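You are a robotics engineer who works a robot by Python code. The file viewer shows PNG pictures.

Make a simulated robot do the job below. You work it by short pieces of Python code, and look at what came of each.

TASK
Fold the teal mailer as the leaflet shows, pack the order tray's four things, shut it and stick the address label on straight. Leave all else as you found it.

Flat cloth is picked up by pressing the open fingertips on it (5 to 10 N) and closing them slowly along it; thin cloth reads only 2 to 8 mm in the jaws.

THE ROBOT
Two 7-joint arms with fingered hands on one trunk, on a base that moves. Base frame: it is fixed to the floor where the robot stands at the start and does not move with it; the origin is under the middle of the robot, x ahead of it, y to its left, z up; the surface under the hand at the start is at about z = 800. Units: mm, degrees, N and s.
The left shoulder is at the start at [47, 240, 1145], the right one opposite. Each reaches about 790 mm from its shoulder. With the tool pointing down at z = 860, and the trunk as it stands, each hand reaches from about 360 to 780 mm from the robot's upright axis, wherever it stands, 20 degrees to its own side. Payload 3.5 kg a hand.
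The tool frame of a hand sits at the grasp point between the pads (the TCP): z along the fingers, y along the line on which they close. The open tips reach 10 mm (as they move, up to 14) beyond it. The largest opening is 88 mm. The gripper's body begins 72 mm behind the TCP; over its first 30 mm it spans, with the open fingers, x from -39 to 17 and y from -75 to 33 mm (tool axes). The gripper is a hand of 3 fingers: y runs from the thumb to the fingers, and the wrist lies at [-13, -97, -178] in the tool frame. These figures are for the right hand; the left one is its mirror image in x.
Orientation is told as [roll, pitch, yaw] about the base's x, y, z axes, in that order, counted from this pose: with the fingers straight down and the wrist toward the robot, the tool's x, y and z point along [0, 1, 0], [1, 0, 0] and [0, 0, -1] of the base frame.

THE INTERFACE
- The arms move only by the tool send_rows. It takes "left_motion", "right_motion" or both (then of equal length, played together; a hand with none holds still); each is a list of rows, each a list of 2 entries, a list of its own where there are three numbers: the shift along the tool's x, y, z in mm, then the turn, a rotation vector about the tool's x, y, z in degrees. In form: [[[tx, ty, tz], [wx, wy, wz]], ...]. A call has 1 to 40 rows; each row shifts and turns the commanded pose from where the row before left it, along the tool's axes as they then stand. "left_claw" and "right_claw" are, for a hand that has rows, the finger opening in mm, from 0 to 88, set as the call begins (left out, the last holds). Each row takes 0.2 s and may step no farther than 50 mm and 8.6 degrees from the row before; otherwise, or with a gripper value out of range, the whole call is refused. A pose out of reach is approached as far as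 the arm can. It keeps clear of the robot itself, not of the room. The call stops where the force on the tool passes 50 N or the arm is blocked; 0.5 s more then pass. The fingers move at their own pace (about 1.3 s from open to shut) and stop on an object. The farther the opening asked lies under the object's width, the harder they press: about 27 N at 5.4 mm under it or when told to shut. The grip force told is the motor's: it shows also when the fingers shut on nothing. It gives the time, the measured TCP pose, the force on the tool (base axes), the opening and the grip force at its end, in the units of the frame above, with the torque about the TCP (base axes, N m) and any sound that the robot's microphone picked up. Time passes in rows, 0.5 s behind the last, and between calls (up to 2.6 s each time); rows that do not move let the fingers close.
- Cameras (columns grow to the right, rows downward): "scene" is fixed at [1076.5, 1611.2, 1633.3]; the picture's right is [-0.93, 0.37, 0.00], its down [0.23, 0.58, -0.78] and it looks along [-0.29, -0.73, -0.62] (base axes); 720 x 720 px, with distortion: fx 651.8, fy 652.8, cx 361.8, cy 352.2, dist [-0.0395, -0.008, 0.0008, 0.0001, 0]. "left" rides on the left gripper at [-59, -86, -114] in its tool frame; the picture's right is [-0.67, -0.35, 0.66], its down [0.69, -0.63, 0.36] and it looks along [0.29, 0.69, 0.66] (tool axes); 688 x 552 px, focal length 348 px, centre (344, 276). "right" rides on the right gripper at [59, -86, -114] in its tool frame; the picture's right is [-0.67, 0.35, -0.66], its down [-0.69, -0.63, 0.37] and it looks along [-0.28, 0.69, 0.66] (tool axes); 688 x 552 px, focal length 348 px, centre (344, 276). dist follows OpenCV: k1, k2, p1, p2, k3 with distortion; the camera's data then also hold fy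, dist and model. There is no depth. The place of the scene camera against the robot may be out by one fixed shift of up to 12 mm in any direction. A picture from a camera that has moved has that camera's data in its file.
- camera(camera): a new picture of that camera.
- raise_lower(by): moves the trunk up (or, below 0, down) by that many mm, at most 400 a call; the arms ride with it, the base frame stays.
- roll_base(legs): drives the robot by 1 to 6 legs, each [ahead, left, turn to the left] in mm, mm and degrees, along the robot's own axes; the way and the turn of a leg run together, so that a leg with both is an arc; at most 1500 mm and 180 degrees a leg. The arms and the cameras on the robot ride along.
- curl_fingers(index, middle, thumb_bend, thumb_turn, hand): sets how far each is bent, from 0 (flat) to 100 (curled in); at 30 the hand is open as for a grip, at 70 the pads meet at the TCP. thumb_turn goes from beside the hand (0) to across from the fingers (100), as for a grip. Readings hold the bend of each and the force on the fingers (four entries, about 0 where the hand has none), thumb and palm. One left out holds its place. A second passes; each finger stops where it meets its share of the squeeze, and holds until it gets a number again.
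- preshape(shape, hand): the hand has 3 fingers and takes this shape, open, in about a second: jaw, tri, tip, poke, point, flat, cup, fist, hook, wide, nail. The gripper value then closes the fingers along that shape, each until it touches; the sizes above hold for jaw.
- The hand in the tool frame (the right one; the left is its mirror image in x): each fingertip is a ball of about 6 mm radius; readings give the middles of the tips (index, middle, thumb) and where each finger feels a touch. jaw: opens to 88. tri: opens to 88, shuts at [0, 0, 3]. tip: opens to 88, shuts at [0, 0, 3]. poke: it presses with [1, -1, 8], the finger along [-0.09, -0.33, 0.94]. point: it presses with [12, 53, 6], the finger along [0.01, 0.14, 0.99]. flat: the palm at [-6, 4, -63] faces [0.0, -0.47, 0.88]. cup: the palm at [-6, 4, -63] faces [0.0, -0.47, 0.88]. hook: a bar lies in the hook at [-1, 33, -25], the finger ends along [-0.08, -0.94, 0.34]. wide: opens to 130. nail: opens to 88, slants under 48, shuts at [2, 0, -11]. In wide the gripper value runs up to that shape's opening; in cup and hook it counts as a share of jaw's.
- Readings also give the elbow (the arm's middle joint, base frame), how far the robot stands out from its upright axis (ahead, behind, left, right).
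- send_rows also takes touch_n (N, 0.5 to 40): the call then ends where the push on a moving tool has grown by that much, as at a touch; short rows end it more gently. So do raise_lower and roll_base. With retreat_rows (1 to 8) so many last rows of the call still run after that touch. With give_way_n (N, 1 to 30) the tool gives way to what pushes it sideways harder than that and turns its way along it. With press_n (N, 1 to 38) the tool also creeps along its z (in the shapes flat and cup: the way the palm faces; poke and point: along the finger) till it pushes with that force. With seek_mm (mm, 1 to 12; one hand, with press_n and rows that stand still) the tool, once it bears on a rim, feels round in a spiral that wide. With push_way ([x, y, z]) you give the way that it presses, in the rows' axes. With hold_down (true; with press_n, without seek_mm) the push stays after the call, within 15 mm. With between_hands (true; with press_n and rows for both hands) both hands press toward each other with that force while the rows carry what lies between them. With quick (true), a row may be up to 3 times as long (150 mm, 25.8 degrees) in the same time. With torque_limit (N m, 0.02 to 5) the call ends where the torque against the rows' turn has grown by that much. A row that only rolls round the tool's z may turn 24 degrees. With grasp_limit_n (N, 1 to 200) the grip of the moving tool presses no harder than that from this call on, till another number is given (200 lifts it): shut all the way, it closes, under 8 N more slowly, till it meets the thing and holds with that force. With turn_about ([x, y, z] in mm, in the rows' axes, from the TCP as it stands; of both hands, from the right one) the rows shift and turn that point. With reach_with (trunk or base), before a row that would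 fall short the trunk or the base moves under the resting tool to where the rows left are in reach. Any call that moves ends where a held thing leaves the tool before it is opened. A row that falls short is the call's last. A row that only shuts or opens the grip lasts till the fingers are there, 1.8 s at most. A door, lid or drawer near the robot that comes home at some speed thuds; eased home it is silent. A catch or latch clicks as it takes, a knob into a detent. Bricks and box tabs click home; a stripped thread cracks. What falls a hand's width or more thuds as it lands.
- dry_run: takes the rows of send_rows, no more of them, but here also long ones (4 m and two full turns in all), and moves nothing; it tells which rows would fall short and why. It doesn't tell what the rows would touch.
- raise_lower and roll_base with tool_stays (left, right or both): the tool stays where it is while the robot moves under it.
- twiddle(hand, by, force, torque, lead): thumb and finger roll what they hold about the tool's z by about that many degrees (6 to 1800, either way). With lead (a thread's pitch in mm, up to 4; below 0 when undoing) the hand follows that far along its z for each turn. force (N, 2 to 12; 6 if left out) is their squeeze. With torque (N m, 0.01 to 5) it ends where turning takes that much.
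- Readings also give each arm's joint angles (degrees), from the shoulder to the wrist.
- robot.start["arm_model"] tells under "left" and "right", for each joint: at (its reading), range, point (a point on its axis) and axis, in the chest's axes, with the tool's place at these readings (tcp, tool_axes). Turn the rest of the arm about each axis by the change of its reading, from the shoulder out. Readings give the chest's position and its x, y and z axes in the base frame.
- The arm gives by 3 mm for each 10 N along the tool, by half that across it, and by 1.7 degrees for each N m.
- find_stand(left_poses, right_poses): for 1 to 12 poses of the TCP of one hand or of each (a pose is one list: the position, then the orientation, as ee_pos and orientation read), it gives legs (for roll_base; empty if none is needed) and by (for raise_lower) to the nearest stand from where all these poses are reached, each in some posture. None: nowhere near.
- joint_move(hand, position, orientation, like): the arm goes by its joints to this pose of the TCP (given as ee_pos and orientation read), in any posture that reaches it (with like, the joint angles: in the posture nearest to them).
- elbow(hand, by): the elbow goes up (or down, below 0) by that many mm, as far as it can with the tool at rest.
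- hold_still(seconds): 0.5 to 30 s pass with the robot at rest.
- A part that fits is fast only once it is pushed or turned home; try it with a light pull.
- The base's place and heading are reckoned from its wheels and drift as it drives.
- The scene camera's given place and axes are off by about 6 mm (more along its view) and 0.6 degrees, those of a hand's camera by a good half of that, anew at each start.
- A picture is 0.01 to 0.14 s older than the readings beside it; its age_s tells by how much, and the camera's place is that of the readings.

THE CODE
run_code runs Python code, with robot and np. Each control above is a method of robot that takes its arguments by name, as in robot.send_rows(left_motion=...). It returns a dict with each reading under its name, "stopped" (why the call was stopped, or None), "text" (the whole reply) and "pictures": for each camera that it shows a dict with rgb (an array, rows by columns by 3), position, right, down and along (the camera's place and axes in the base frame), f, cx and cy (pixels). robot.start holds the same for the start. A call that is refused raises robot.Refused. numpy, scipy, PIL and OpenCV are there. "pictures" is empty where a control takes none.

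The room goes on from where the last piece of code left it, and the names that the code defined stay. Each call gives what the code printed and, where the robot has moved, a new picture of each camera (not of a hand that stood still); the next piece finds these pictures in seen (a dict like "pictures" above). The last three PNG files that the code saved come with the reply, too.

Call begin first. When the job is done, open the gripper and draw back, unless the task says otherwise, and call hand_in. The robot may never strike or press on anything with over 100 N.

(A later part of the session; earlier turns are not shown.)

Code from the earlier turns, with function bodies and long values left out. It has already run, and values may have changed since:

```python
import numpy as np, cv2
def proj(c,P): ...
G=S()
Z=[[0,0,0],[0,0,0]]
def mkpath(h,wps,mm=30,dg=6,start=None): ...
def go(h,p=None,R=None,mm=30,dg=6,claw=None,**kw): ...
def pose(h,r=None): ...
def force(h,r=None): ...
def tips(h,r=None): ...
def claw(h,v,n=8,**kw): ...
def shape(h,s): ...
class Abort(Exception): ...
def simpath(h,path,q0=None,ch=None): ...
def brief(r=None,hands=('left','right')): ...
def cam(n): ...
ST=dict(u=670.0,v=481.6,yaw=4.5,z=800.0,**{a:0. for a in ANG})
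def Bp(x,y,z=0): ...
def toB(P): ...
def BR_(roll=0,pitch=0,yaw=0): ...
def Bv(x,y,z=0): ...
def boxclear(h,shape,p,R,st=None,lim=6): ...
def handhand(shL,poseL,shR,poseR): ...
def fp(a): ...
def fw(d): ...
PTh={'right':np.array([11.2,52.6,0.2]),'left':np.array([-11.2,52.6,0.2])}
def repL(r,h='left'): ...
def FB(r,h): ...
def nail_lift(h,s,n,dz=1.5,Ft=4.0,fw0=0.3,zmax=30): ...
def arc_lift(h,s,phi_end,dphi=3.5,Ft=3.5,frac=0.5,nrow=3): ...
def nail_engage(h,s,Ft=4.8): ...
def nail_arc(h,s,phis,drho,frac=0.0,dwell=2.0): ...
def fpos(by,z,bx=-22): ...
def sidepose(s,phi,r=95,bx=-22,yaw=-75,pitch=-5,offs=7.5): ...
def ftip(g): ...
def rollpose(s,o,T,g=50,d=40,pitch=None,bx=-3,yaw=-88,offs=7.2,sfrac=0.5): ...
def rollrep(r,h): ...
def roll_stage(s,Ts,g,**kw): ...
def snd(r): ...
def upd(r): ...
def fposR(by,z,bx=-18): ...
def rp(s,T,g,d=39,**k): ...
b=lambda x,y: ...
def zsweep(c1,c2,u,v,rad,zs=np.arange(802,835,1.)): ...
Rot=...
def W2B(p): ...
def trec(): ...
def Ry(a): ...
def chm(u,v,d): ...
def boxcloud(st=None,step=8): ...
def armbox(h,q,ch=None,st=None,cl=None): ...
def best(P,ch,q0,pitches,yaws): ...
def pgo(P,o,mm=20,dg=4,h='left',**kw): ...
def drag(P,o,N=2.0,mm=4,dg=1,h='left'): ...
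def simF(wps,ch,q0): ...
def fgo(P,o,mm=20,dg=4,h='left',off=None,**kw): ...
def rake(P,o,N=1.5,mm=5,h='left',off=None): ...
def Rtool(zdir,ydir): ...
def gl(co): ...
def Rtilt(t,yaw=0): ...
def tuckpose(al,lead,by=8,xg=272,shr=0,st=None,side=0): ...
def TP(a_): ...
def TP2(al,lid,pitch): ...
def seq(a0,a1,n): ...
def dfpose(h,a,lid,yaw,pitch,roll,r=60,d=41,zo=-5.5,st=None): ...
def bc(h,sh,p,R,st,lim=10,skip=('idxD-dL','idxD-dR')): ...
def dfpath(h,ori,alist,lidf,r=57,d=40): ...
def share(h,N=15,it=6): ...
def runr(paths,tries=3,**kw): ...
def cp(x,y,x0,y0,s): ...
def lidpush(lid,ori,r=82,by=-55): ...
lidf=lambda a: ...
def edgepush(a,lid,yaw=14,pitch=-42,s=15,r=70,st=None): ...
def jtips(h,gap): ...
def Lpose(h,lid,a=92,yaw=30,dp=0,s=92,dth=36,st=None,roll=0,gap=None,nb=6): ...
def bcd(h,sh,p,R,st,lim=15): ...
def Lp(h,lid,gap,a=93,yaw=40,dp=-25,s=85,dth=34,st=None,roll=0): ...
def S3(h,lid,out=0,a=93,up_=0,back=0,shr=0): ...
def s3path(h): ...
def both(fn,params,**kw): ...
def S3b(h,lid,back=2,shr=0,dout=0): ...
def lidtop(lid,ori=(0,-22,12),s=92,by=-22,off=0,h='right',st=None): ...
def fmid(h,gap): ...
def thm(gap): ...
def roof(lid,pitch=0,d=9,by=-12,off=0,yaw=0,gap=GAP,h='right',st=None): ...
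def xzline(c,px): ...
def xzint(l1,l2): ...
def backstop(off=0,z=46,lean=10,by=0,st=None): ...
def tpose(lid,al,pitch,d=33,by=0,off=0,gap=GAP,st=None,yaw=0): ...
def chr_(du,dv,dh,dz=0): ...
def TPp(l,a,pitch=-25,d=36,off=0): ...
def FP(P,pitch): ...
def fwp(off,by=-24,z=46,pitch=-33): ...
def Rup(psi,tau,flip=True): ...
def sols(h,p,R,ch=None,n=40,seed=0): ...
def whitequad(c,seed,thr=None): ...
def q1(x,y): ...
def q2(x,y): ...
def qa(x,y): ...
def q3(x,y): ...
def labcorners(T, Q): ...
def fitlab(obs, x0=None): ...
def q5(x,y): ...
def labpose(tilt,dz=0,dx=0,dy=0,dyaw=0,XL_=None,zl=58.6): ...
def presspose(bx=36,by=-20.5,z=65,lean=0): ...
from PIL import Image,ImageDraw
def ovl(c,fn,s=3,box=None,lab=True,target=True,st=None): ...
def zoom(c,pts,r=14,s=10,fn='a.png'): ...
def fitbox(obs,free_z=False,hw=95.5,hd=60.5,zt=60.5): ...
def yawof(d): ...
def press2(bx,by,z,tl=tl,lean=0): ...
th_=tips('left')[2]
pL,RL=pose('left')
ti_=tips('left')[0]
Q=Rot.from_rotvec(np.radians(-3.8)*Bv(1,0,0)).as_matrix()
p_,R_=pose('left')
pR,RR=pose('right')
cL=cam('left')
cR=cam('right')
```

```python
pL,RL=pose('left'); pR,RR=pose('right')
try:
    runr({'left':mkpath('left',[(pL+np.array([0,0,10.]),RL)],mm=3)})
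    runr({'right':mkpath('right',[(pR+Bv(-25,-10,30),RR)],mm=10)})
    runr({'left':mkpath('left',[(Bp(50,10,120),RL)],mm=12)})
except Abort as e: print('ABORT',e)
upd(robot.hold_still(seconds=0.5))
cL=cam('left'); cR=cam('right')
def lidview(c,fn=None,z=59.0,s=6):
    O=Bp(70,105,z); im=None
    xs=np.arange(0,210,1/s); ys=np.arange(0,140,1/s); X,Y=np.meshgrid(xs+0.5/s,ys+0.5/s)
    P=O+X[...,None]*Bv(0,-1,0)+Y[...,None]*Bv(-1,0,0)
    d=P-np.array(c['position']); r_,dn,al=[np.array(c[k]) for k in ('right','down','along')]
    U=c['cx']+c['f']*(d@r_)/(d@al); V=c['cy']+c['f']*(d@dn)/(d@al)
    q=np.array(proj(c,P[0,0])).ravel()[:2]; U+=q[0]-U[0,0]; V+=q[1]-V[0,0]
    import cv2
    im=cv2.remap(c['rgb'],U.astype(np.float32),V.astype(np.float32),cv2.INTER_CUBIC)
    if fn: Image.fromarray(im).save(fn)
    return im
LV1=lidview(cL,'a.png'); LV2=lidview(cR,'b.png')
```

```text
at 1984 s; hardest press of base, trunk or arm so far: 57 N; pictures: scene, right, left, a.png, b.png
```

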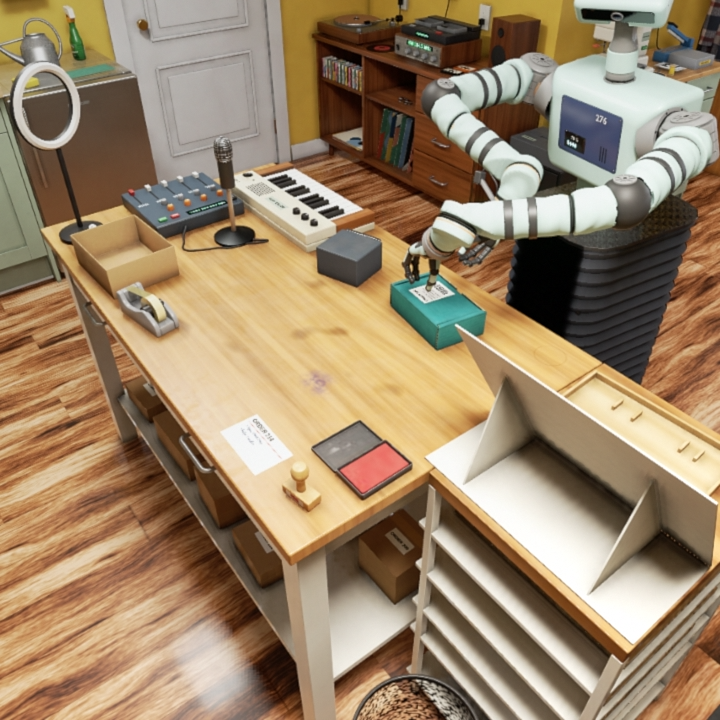

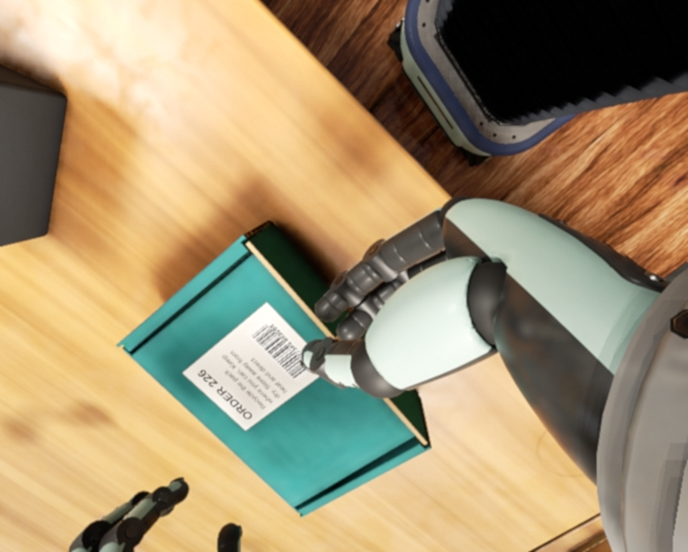

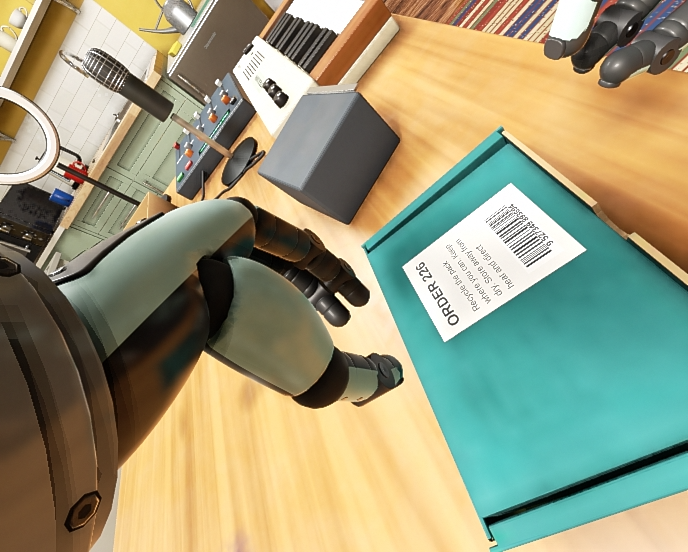

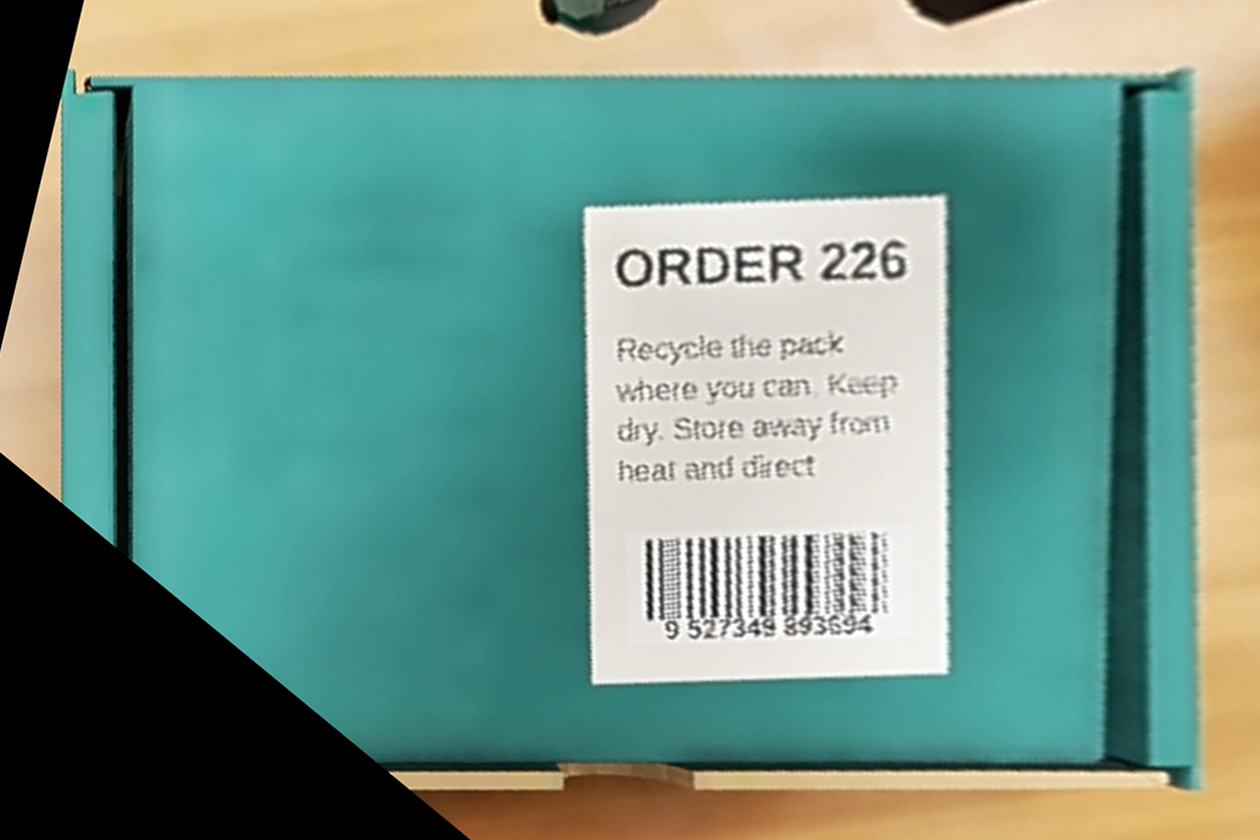

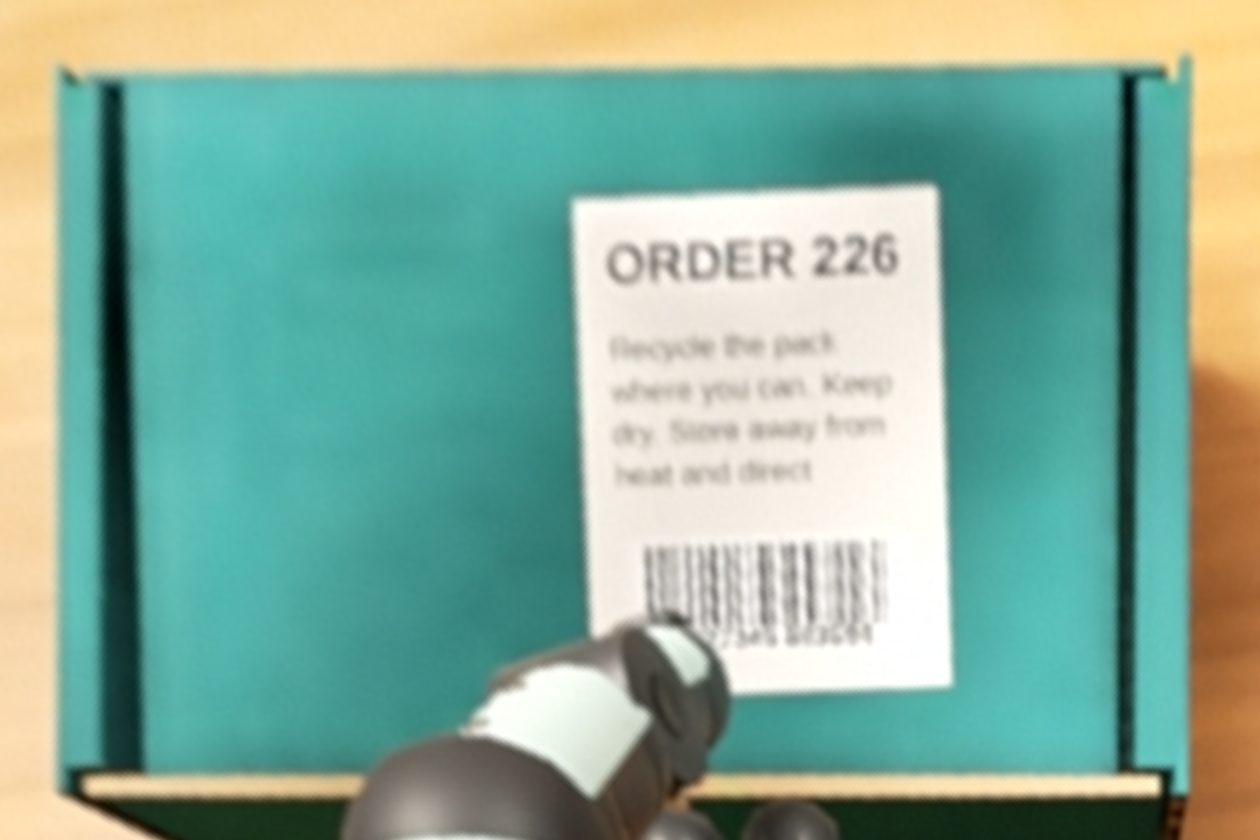

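```python
pR,RR=pose('right')
try:
    runr({'right':mkpath('right',[(pR+Bv(-10,-60,40),RR)],mm=15)})
    go('left',Bp(20,40,140),BR_(0,-15,-60))
    shape('left','point')
except Abort as e: print('ABORT',e)
Rpt=BR_(0,-20,-55)
def LP(bx,by,z): return Bp(bx,by,z)-Rpt@PTh['left'],Rpt
print(PTh,boxclear('left','point',*LP(-30,-23,63.5),ST,20),handhand('point',LP(-30,-23,63.5),'jaw10',pose('right')),simpath('left',mkpath('left',[LP(-30,-23,66),LP(35,-45,66),LP(35,5,66),LP(-35,5,66)])))
try:
    go('left',*LP(-30,-23,75),mm=15)
except Abort as e: print('ABORT',e)
brief(); print(toB(tips('left')[0]))
```

```text
{'right': array([11.2, 52.6,  0.2]), 'left': array([-11.2,  52.6,   0.2])} thM-F:10o midM-F:10i midD-F:11i thD-F:11o idxD-lid:2o midM-lid:10o midD-lid:10o thM-lid:14o idxM-lid:14o thD-lid:15o midP-lid:15o midM-tuck:11i midD-tuck:11i thM-tuck:14o thD-tuck:15o idxD-tuck:20i idxP/midD:102 {'clear': (98, 'flange', 'table'), 'err': 0.1, 'margin': 19, 'elbow_z': 1163, 'q': array([  91.,   64., -118.,  107.,  111.,   16.,  -30.])}
t=1991.4
 L p=[577.9, 465.9, 856.4] o=[0.3, -20.1, -62.4] F=[-0.2, 0.8, 0.8] gap=0.1 ff=[0.0, 0.0, 0.0, 0.1] tips=[[590.3, 416.9, 874.9], [574.2, 489.5, 899.3], [572.2, 443.9, 885.8]] elb=[ 388.  841. 1095.]
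 R p=[512.7, 352.8, 958.7] o=[12.2, 61.8, -174.3] F=[-0.1, -0.1, 0.0] gap=10.3 ff=[0.0, 0.0, 0.0, 0.0] tips=[[510.9, 347.1, 947.7], [512.3, 361.1, 946.3], [520.2, 353.4, 968.1]] elb=[ 391.  115. 1209.]
[-30.53043181 -21.05814336  74.85414501]
at 1991 s; hardest press of base, trunk or arm so far: 57 N; pictures: scene, right, left
```

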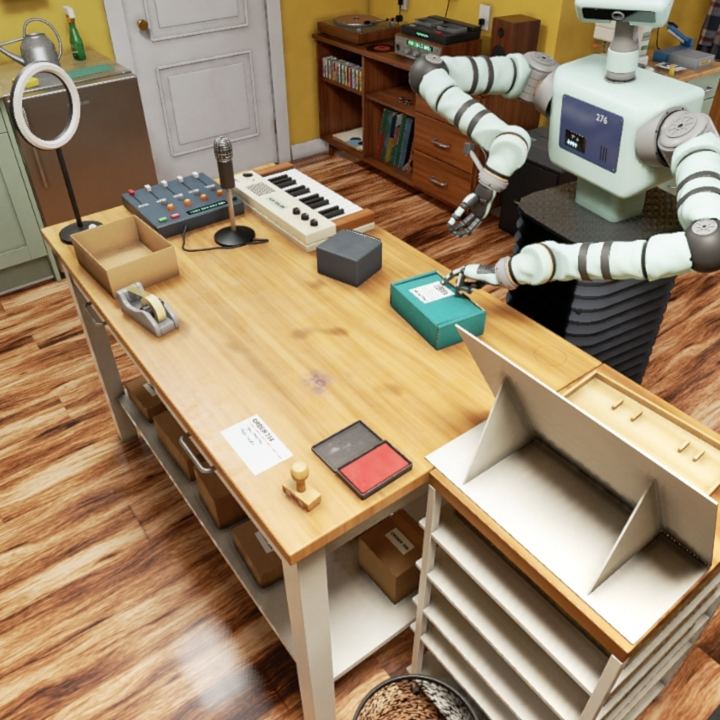

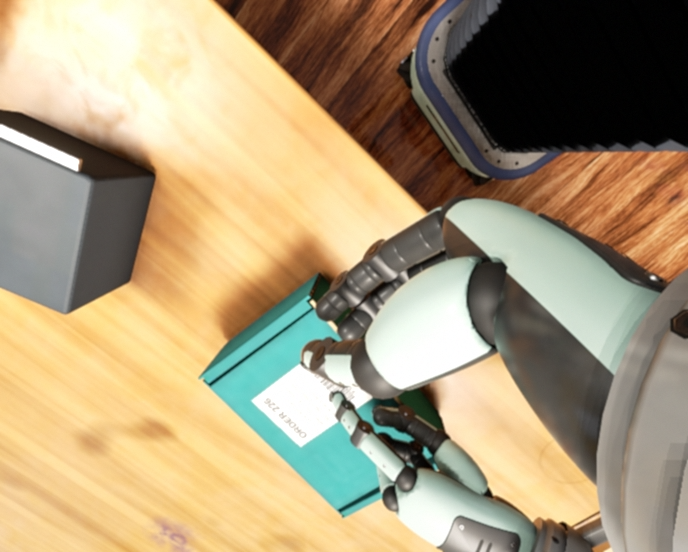

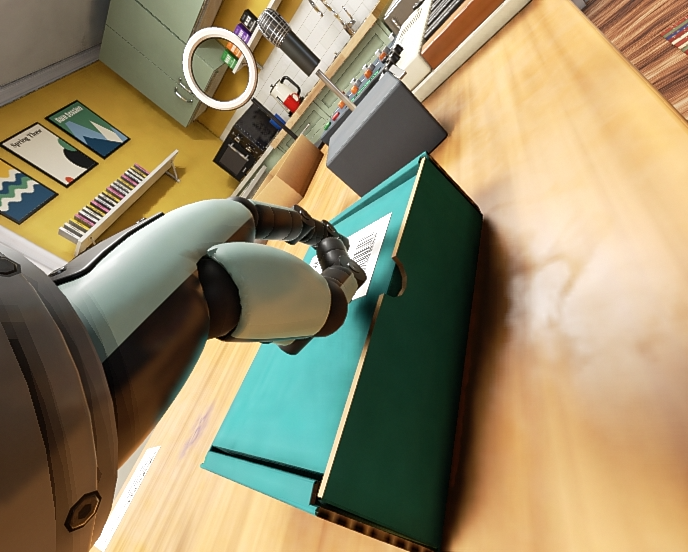

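```python
brief()
import inspect
print(ST)
c=cam('right'); lidview(c,'lv_r.png')
c2=cam('left'); 
from PIL import Image
Image.fromarray(c2['rgb']).save('l.png')
Image.fromarray(c['rgb']).save('r.png')
```

```text
t=1991.4
 L p=[577.9, 465.9, 856.4] o=[0.3, -20.1, -62.4] F=[-0.2, 0.8, 0.8] gap=0.1 ff=[0.0, 0.0, 0.0, 0.1] tips=[[590.3, 416.9, 874.9], [574.2, 489.5, 899.3], [572.2, 443.9, 885.8]] elb=[ 388.  841. 1095.]
 R p=[512.7, 352.8, 958.7] o=[12.2, 61.8, -174.3] F=[-0.1, -0.1, 0.0] gap=10.3 ff=[0.0, 0.0, 0.0, 0.0] tips=[[510.9, 347.1, 947.7], [512.3, 361.1, 946.3], [520.2, 353.4, 968.1]] elb=[ 391.  115. 1209.]
{'u': 623.3, 'v': 433.9, 'yaw': -7.35, 'z': 800.0, 'F': 90.5, 'B': 90, 'eFL': 90, 'eFR': 90, 'eBL': 90, 'eBR': 90, 'oL': 90, 'sL': 90, 'iL': 90, 'oR': 90, 'sR': 90, 'iR': 90, 'lid': 91, 'dL': 88, 'dR': 88, 'tuck': 89, 'tilt': 0, 'lean': 0}
at 1991 s; hardest press of base, trunk or arm so far: 57 N; pictures: lv_r.png, l.png, r.png
```

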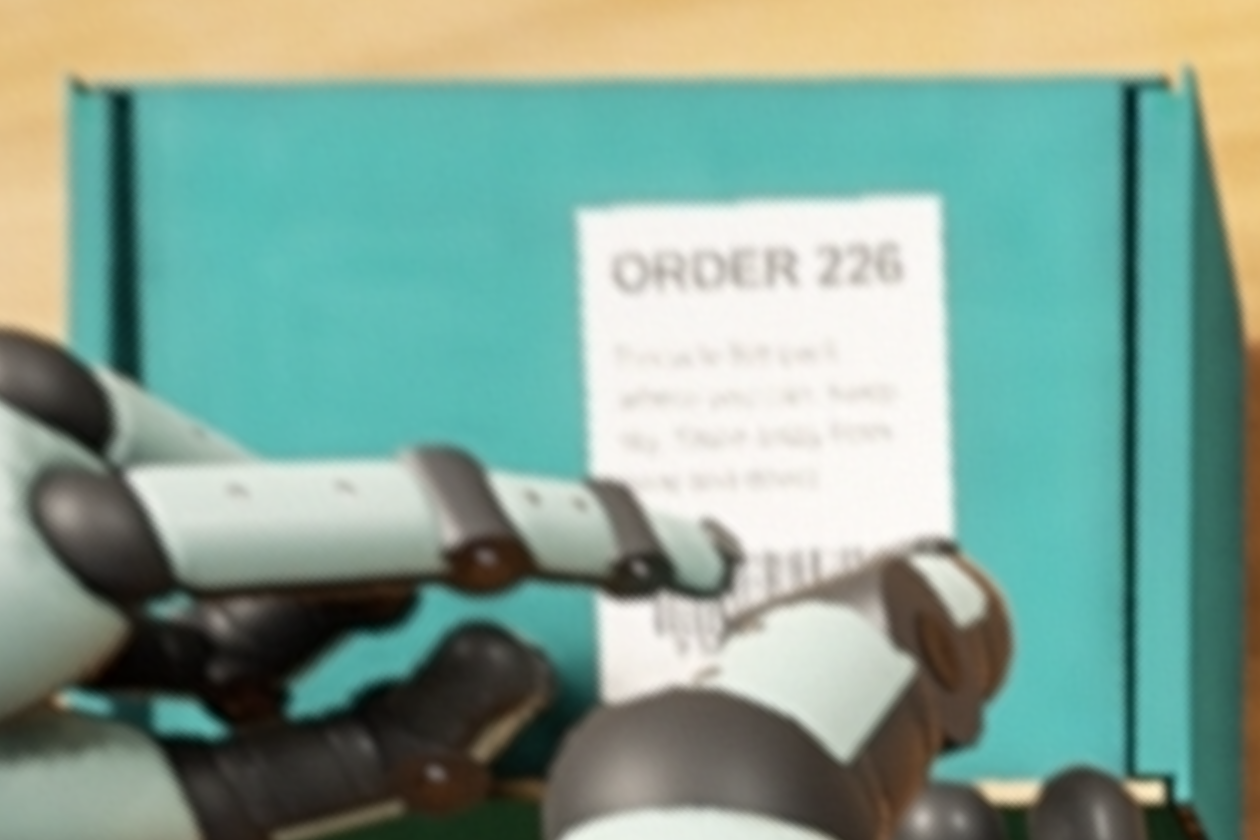

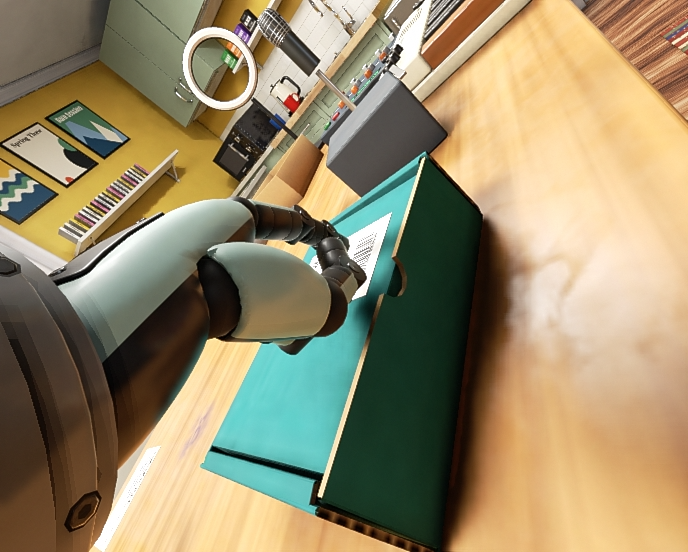

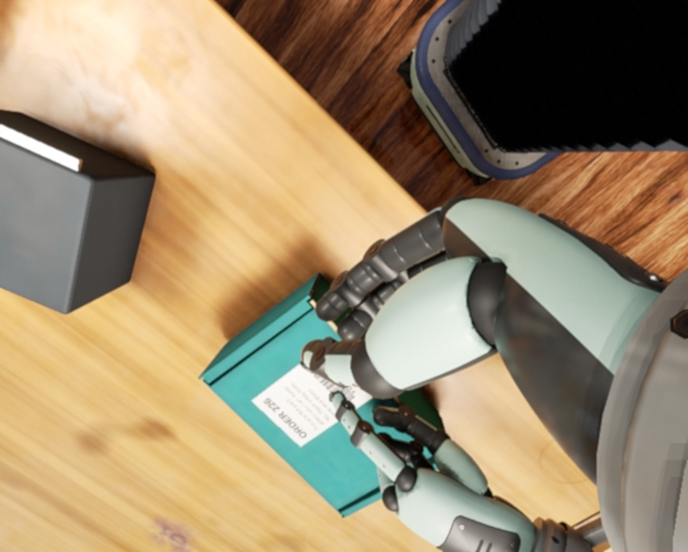

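```python
import cv2
def labfit(c,fn=None,ymax=520):
    im=lidview(c,fn).astype(float)
    w=im[...,0]  # red channel: label white vs teal
    out={}
    def edge(vals,i0,rising):
        lo,hi=np.median(vals[:6]),np.median(vals[-6:]); th=(lo+hi)/2
        s=np.sign(vals-th); k=np.where(s[:-1]!=s[1:])[0]
        if len(k)!=1 or abs(lo-hi)<60: return None
        k=k[0]; return i0+k+(th-vals[k])/(vals[k+1]-vals[k])
    m=(im.min(2)>215).astype(np.uint8)
    n,lab,st,ce=cv2.connectedComponentsWithStats(m); 
    k=lab[230:420,600:900]; k=np.bincount(k[k>0]).argmax()
    ys,xs=np.where(lab==k); y0=ys.min()
    L=[];Rr=[];T=[]
    for y in range(y0+40,ymax,4):
        xx=xs[ys==y]
        if len(xx)==0: continue
        e=edge(w[y,xx.min()-25:xx.min()+14],xx.min()-25,True)
        if e: L.append((y,e))
        e=edge(w[y,xx.max()-14:xx.max()+25],xx.max()-14,False)
        if e: Rr.append((y,e))
    for x in range(xs.min()+30,int(xs[ys<y0+60].max())-20,4):
        yy=ys[xs==x].min(); e=edge(w[yy-25:yy+14,x],yy-25,True)
        if e: T.append((x,e))
    for nm,A in (('L',L),('R',Rr),('T',T)):
        A=np.array(A)
        if len(A)>5:
            p=np.polyfit(A[:,0],A[:,1],1)
            for _ in range(3):
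                r=A[:,1]-np.polyval(p,A[:,0]); A=A[abs(r)<max(2.5,2*r.std())]; p=np.polyfit(A[:,0],A[:,1],1)
            out[nm]=(round(np.degrees(np.arctan(p[0])),2),round(np.polyval(p,400 if nm!='T' else 760),1),len(A))
    return out
print(labfit(c,ymax=460))
r=go('left',*LP(-30.5,-21,68),mm=3)
r=go('left',*LP(-30.5,-21,61),mm=0.6,touch_n=1.0)
brief(); print(toB(tips('left')[0]), G.last.get('stopped'))
c=cam('right'); print(labfit(c,'lv_r.png',ymax=460))
```

```text
{'L': (np.float64(2.88), np.float64(586.0), 53), 'R': (np.float64(2.29), np.float64(948.5), 53), 'T': (np.float64(-2.09), np.float64(200.7), 74)}
t=1995.3 STOP stopped in row 11 (left hand): the force on the tool changed by as much as was asked; the comma
 L p=[578.5, 465.6, 843.3] o=[-0.4, -20.5, -62.3] F=[-0.3, 0.7, 1.5] gap=0.1 ff=[1.3, 0.1, 0.0, 0.0] tips=[[591.1, 416.2, 861.2], [575.1, 489.7, 885.9], [572.9, 444.0, 873.0]] elb=[ 389.  838. 1088.]
 R p=[512.8, 352.8, 958.6] o=[12.2, 61.8, -174.3] F=[-0.1, 0.9, 0.9] gap=10.3 ff=[0.0, 0.0, 0.0, 0.0] tips=[[511.0, 347.1, 947.6], [512.4, 361.1, 946.2], [520.2, 353.4, 968.0]] elb=[ 392.  114. 1212.]
 left_touch: [[-11.5, 51.6, 4.0], None, None]
[-29.65314732 -21.69481924  61.21245717] stopped in row 11 (left hand): the force on the tool changed by as much as was asked; the commanded pose now lies on the row's line, as far along as the tool got
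{'L': (np.float64(3.08), np.float64(585.6), 50), 'R': (np.float64(2.3), np.float64(948.3), 53), 'T': (np.float64(-2.12), np.float64(200.5), 76)}
at 1995 s; hardest press of base, trunk or arm so far: 57 N; pictures: scene, left, lv_r.png
```

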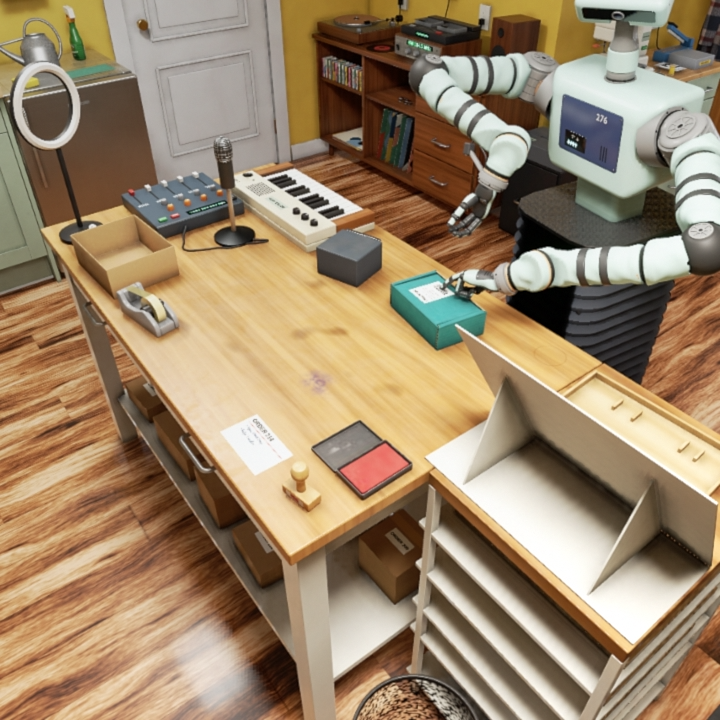

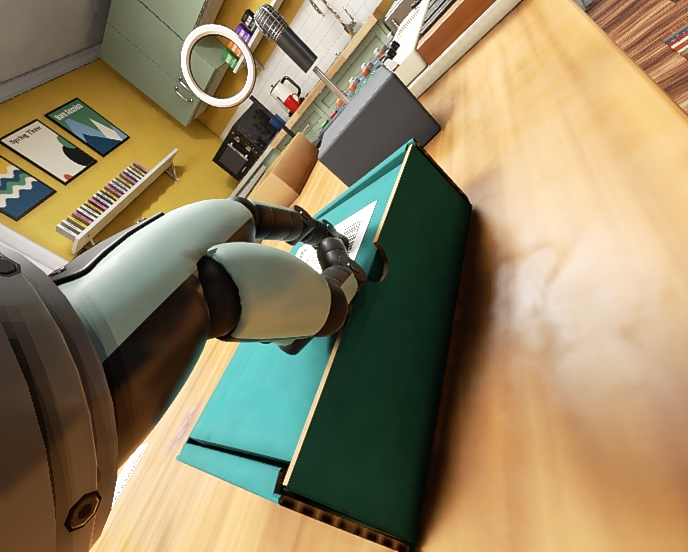

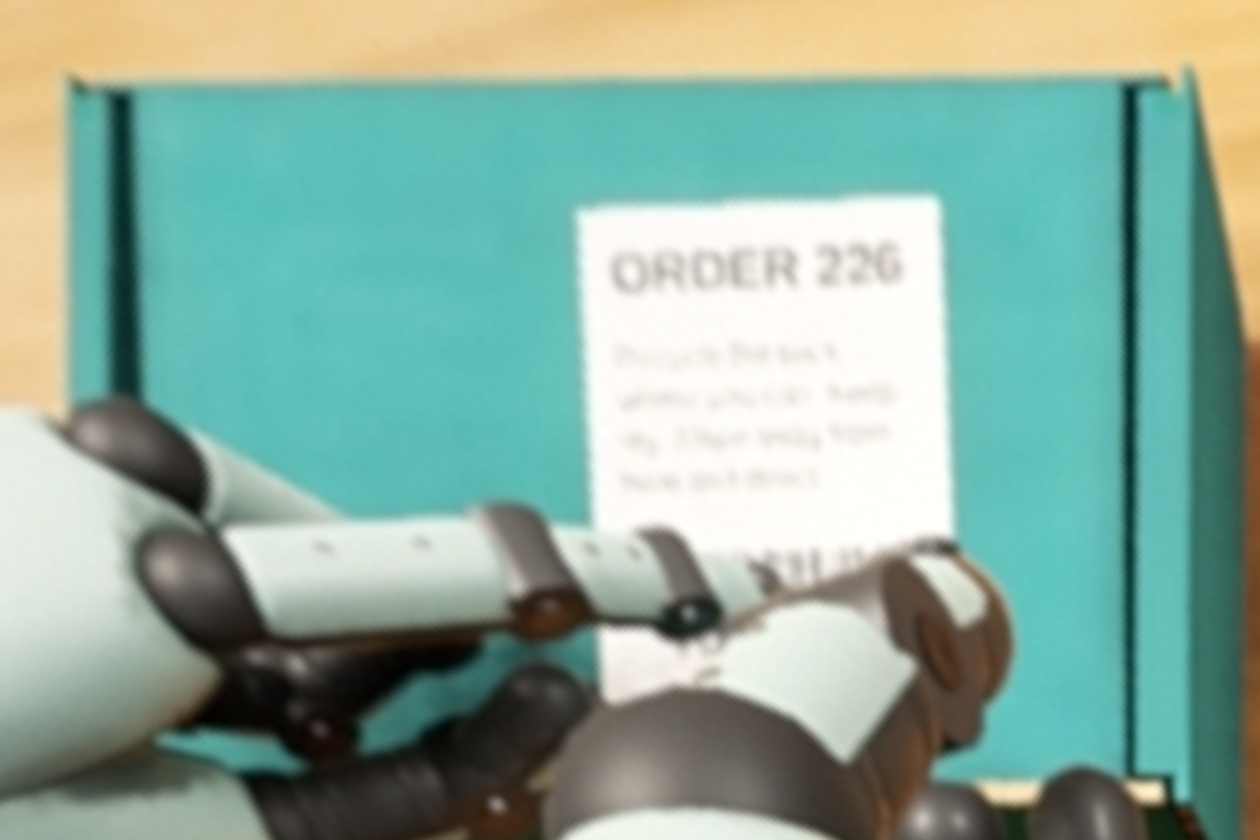

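```python
p,R=pose('left')
r=go('left',p+Bv(0,3.0,0),R,mm=0.75)
brief(); print(toB(tips('left')[0]), G.last.get('stopped'))
c=cam('right'); print(labfit(c,'lv_r.png',ymax=460))
```

```text
t=1996.6
 L p=[578.8, 466.7, 843.5] o=[-0.4, -20.5, -62.4] F=[-1.5, -0.6, 2.1] gap=80.5 ff=[2.3, 0.1, 0.0, 0.1] tips=[[590.7, 418.6, 861.9], [575.5, 490.8, 886.1], [573.2, 445.1, 873.2]] elb=[ 388.  842. 1090.]
 R p=[512.7, 352.6, 958.7] o=[12.2, 61.8, -174.4] F=[0.5, 0.4, -0.2] gap=10.3 ff=[0.0, 0.0, 0.0, 0.1] tips=[[510.9, 346.9, 947.7], [512.2, 360.9, 946.3], [520.1, 353.2, 968.1]] elb=[ 392.  114. 1212.]
 left_touch: [[-11.9, 50.1, 4.1], None, None]
[-30.33672927 -19.36935867  61.92820376] None
{'L': (np.float64(2.86), np.float64(585.3), 56), 'R': (np.float64(2.23), np.float64(949.0), 55), 'T': (np.float64(-2.2), np.float64(200.1), 85)}
at 1997 s; hardest press of base, trunk or arm so far: 57 N; pictures: scene, left, lv_r.png
```

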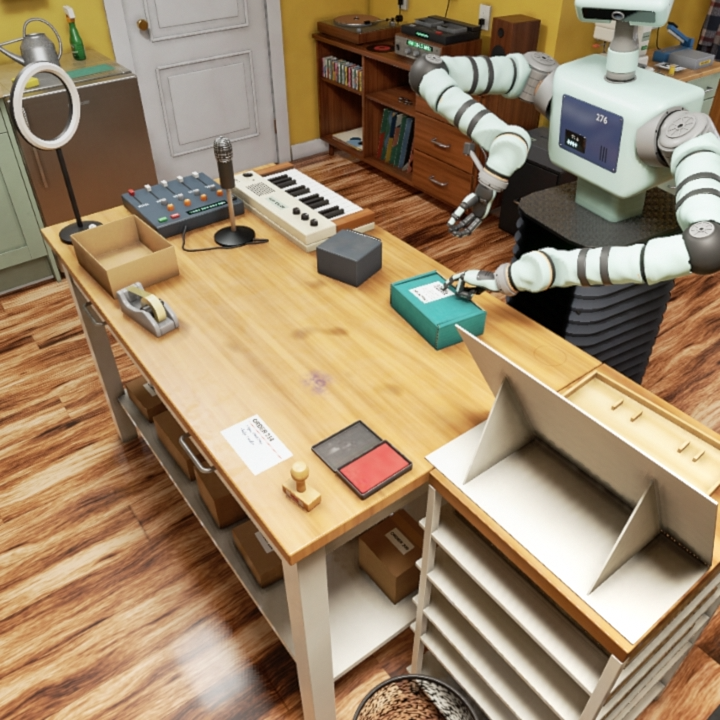

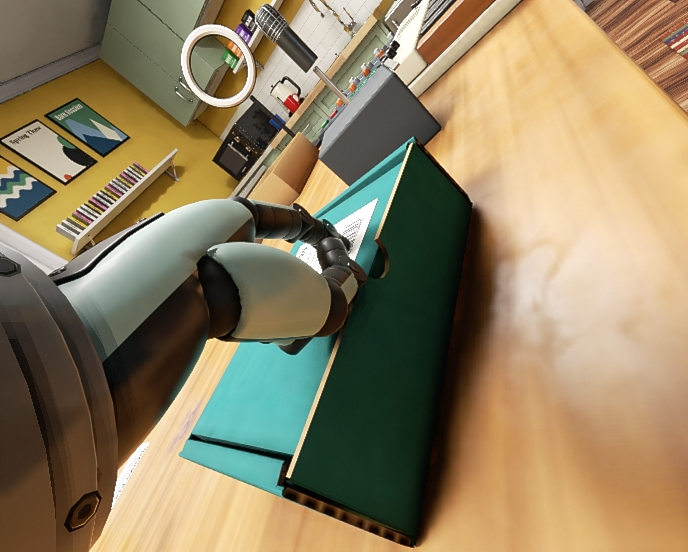

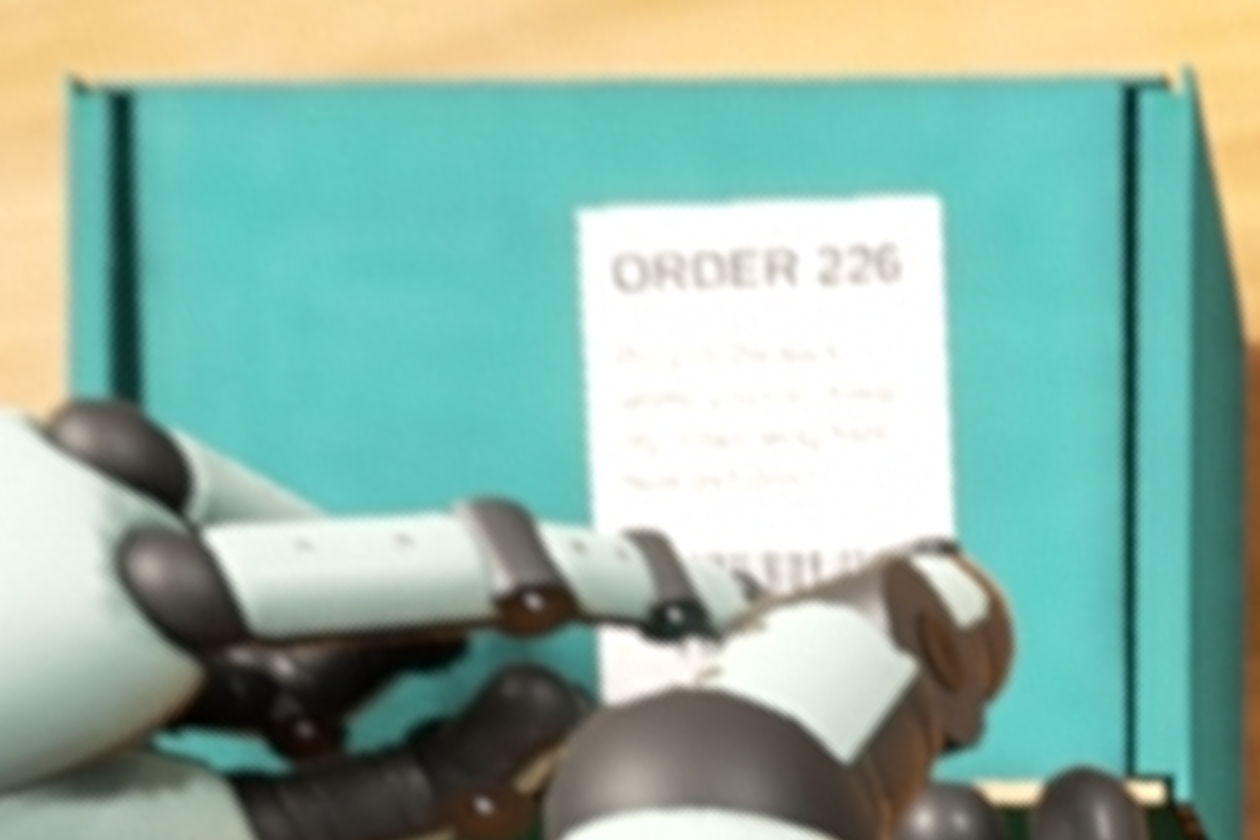

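```python
p,R=pose('left')
r=go('left',p+Bv(0,4.5,0),R,mm=0.75)
brief(); print(toB(tips('left')[0]), G.last.get('stopped'))
c=cam('right'); print(labfit(c,'lv_r.png',ymax=460))
```

```text
t=1998.1
 L p=[578.2, 471.8, 843.8] o=[-0.4, -20.5, -62.3] F=[0.8, -0.5, 0.9] gap=80.5 ff=[1.0, 0.1, 0.1, 0.0] tips=[[590.3, 423.7, 862.2], [574.9, 495.9, 886.4], [572.7, 450.2, 873.5]] elb=[ 383.  844. 1095.]
 R p=[512.8, 352.7, 958.7] o=[12.2, 61.8, -174.3] F=[0.4, 0.3, 0.1] gap=10.3 ff=[0.0, 0.1, 0.0, 0.0] tips=[[511.0, 347.0, 947.7], [512.3, 361.0, 946.3], [520.2, 353.3, 968.1]] elb=[ 392.  114. 1212.]
 left_touch: [[-11.1, 50.6, 3.8], None, None]
[-31.4564479  -14.31695669  62.22820376] None
{'L': (np.float64(2.98), np.float64(585.4), 55), 'R': (np.float64(2.17), np.float64(948.6), 53), 'T': (np.float64(-2.05), np.float64(200.0), 76)}
at 1998 s; hardest press of base, trunk or arm so far: 57 N; pictures: scene, left, lv_r.png
```

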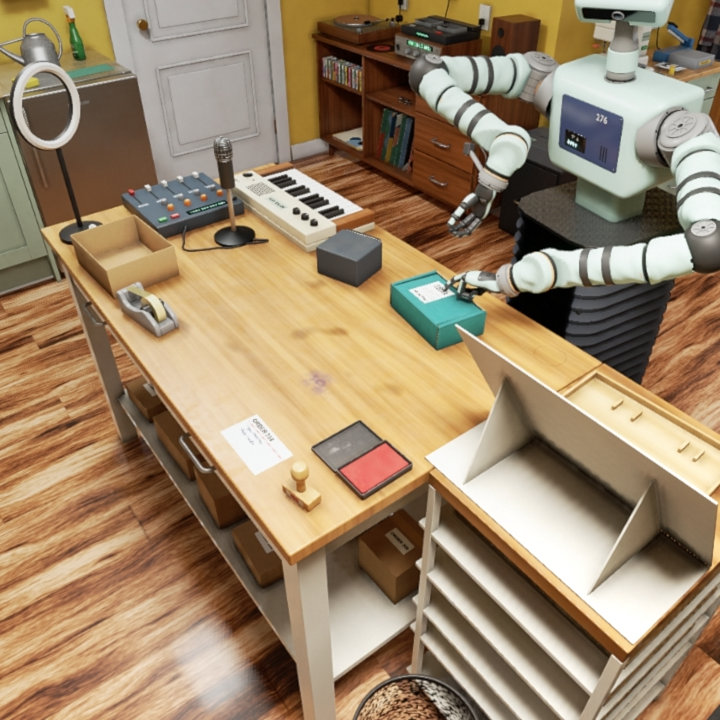

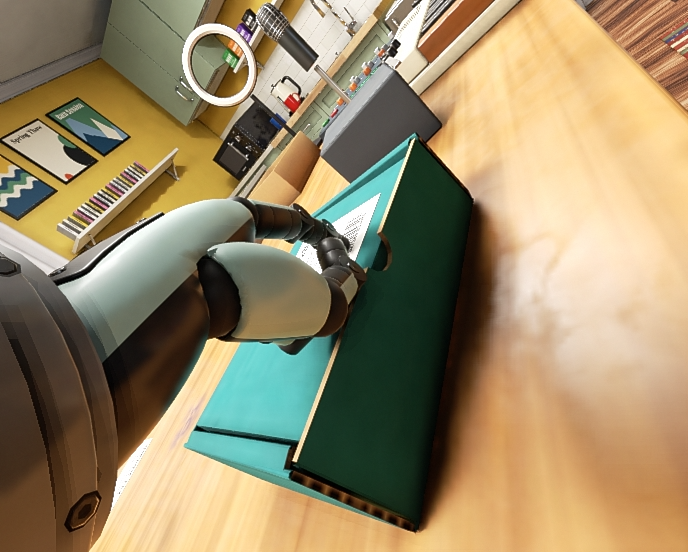

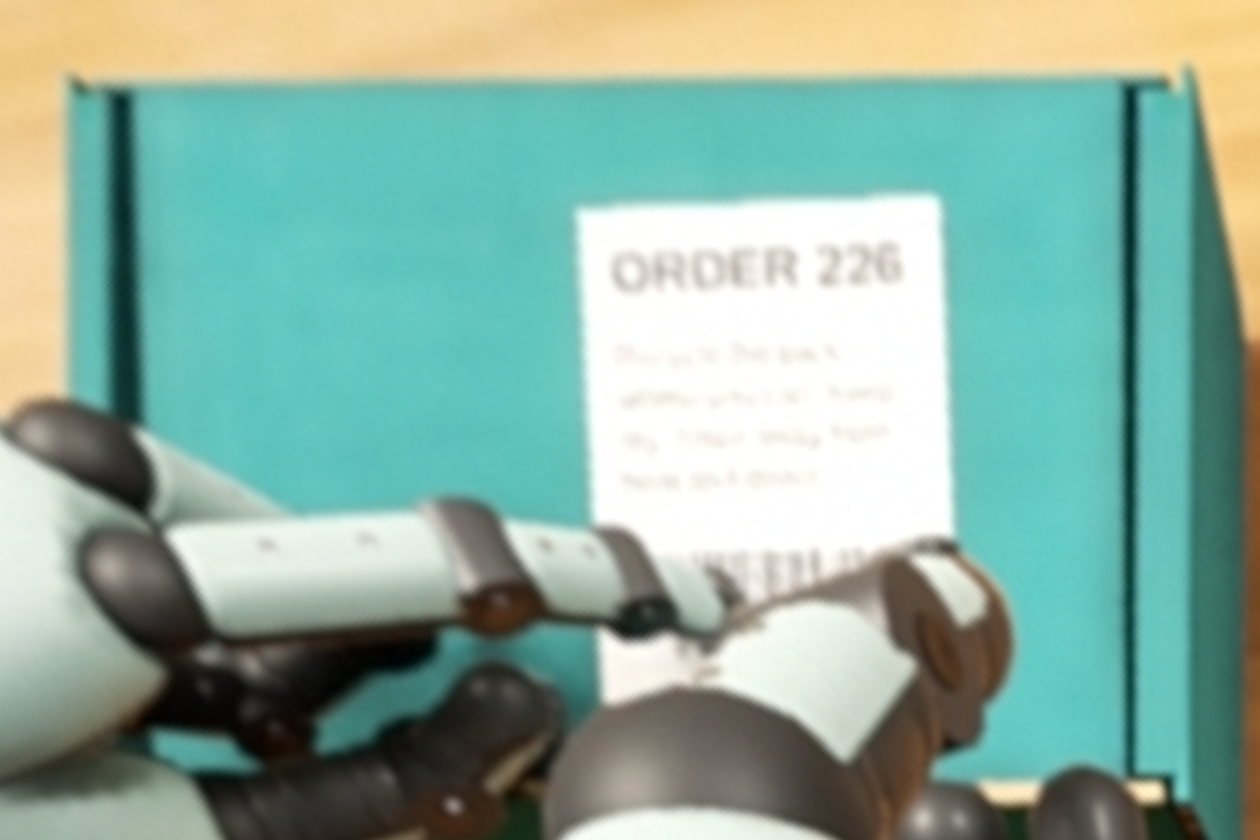

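```python
def presslab(bx,by,n=6,zmin=55):
    go('left',*LP(bx,by,70),mm=8)
    go('left',*LP(bx,by,65),mm=2.5)
    r=go('left',*LP(bx,by,zmin),mm=0.6,touch_n=n)
    t=toB(tips('left')[0]); f=G.last['left_finger forces']
    upd(robot.hold_still(seconds=0.8))
    print((bx,by),'tip',np.round(t,1),'ff',np.round(f,1),'then',np.round(G.last['left_finger forces'],1),np.round(force('left'),1),G.snd[-1:] if len(G.snd) else '')
p,R=pose('left'); go('left',p+np.array([0,0,8.]),R,mm=3)
presslab(-1.5,-23)
c=cam('right'); print(labfit(c,'lv_r.png',ymax=360))
```

```text
(-1.5, -23) tip [ -2.7 -23.1  61.8] ff [3.3 0.  0.  0.1 0.  0. ] then [3.8 0.  0.  0.  0.  0. ] [-0.3 -1.3  3. ] [(1058.3, 'click, click')]
{'L': (np.float64(-3.26), np.float64(572.1), 26), 'R': (np.float64(2.44), np.float64(949.0), 31), 'T': (np.float64(-2.3), np.float64(200.5), 80)}
at 2005 s; hardest press of base, trunk or arm so far: 57 N; pictures: scene, left, lv_r.png
```

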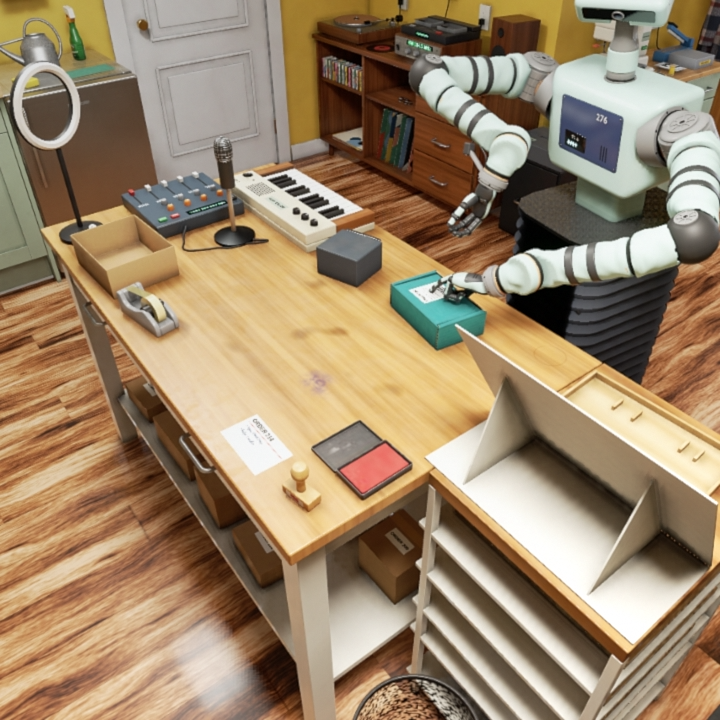

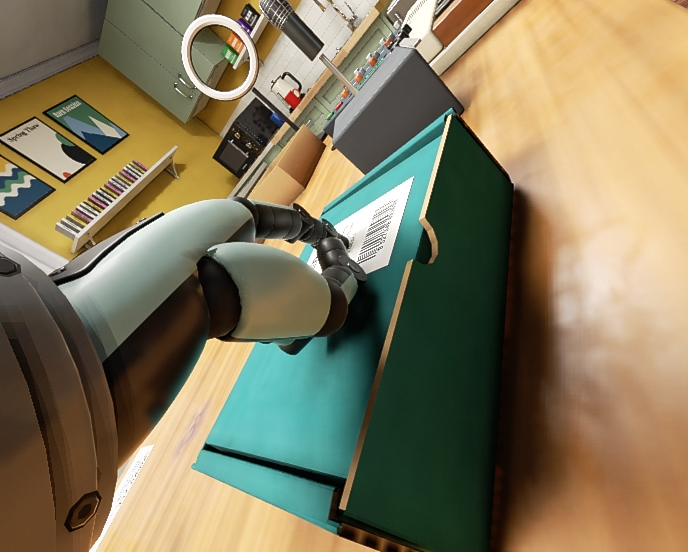

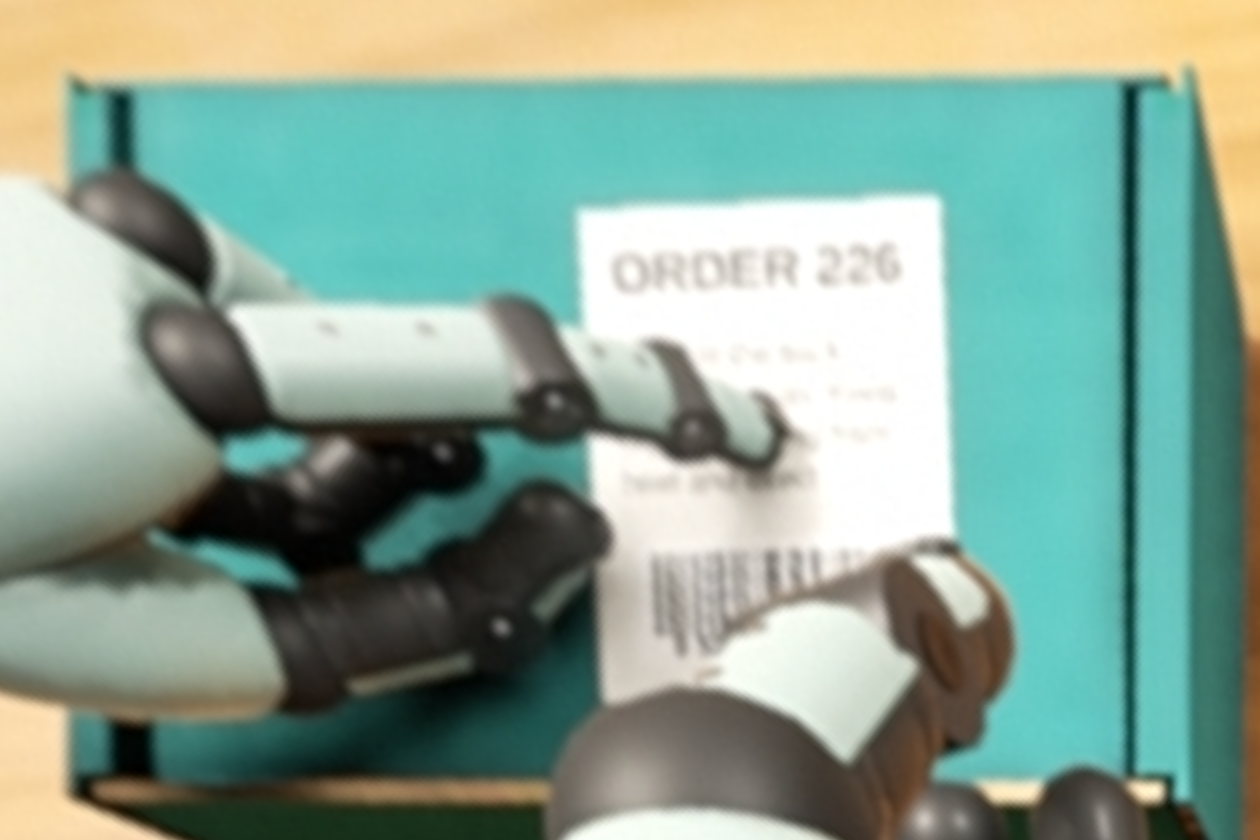

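```python
brief(hands=['left'])
p,R=pose('left')
r=go('left',p+np.array([0,0,-4.]),R,mm=0.6,touch_n=3.5)
upd(robot.hold_still(seconds=1.0))
brief(hands=['left']); print([np.round(toB(t),1) for t in tips('left')])
print(Rpt@np.array([-0.01,0.14,0.99]))
```

```text
t=2004.8
 L p=[604.9, 461.2, 843.1] o=[-0.0, -20.3, -62.3] F=[-0.3, -1.3, 3.0] gap=80.7 ff=[3.8, 0.0, 0.0, 0.0] tips=[[617.7, 411.3, 861.3], [601.3, 485.0, 885.9], [599.2, 439.4, 872.6]] elb=[ 406.  821. 1107.]
 left_mean force: [-0.1, -1.2, 3.71]
 left_touch: [[-11.1, 51.0, 3.6], None, None]
 right_mean force: [0.24, 0.02, -0.05]
t=2007.2
 L p=[604.7, 461.2, 843.5] o=[-0.3, -20.1, -62.3] F=[0.8, -1.5, 3.2] gap=80.7 ff=[3.7, 0.0, 0.0, 0.0] tips=[[616.8, 412.6, 861.2], [601.5, 484.9, 886.3], [599.3, 439.4, 873.0]] elb=[ 409.  819. 1112.]
 left_mean force: [0.93, -1.07, 3.2]
 left_touch: [[-11.8, 50.7, 3.1], None, None]
 right_mean force: [-0.28, 0.14, -0.16]
[array([ -3.8, -21.9,  61.2]), array([-28.2,  47.8,  86.3]), array([-24.5,   2.3,  73. ])]
[ 0.20932736 -0.42110518 -0.88241287]
at 2007 s; hardest press of base, trunk or arm so far: 57 N; pictures: scene
```

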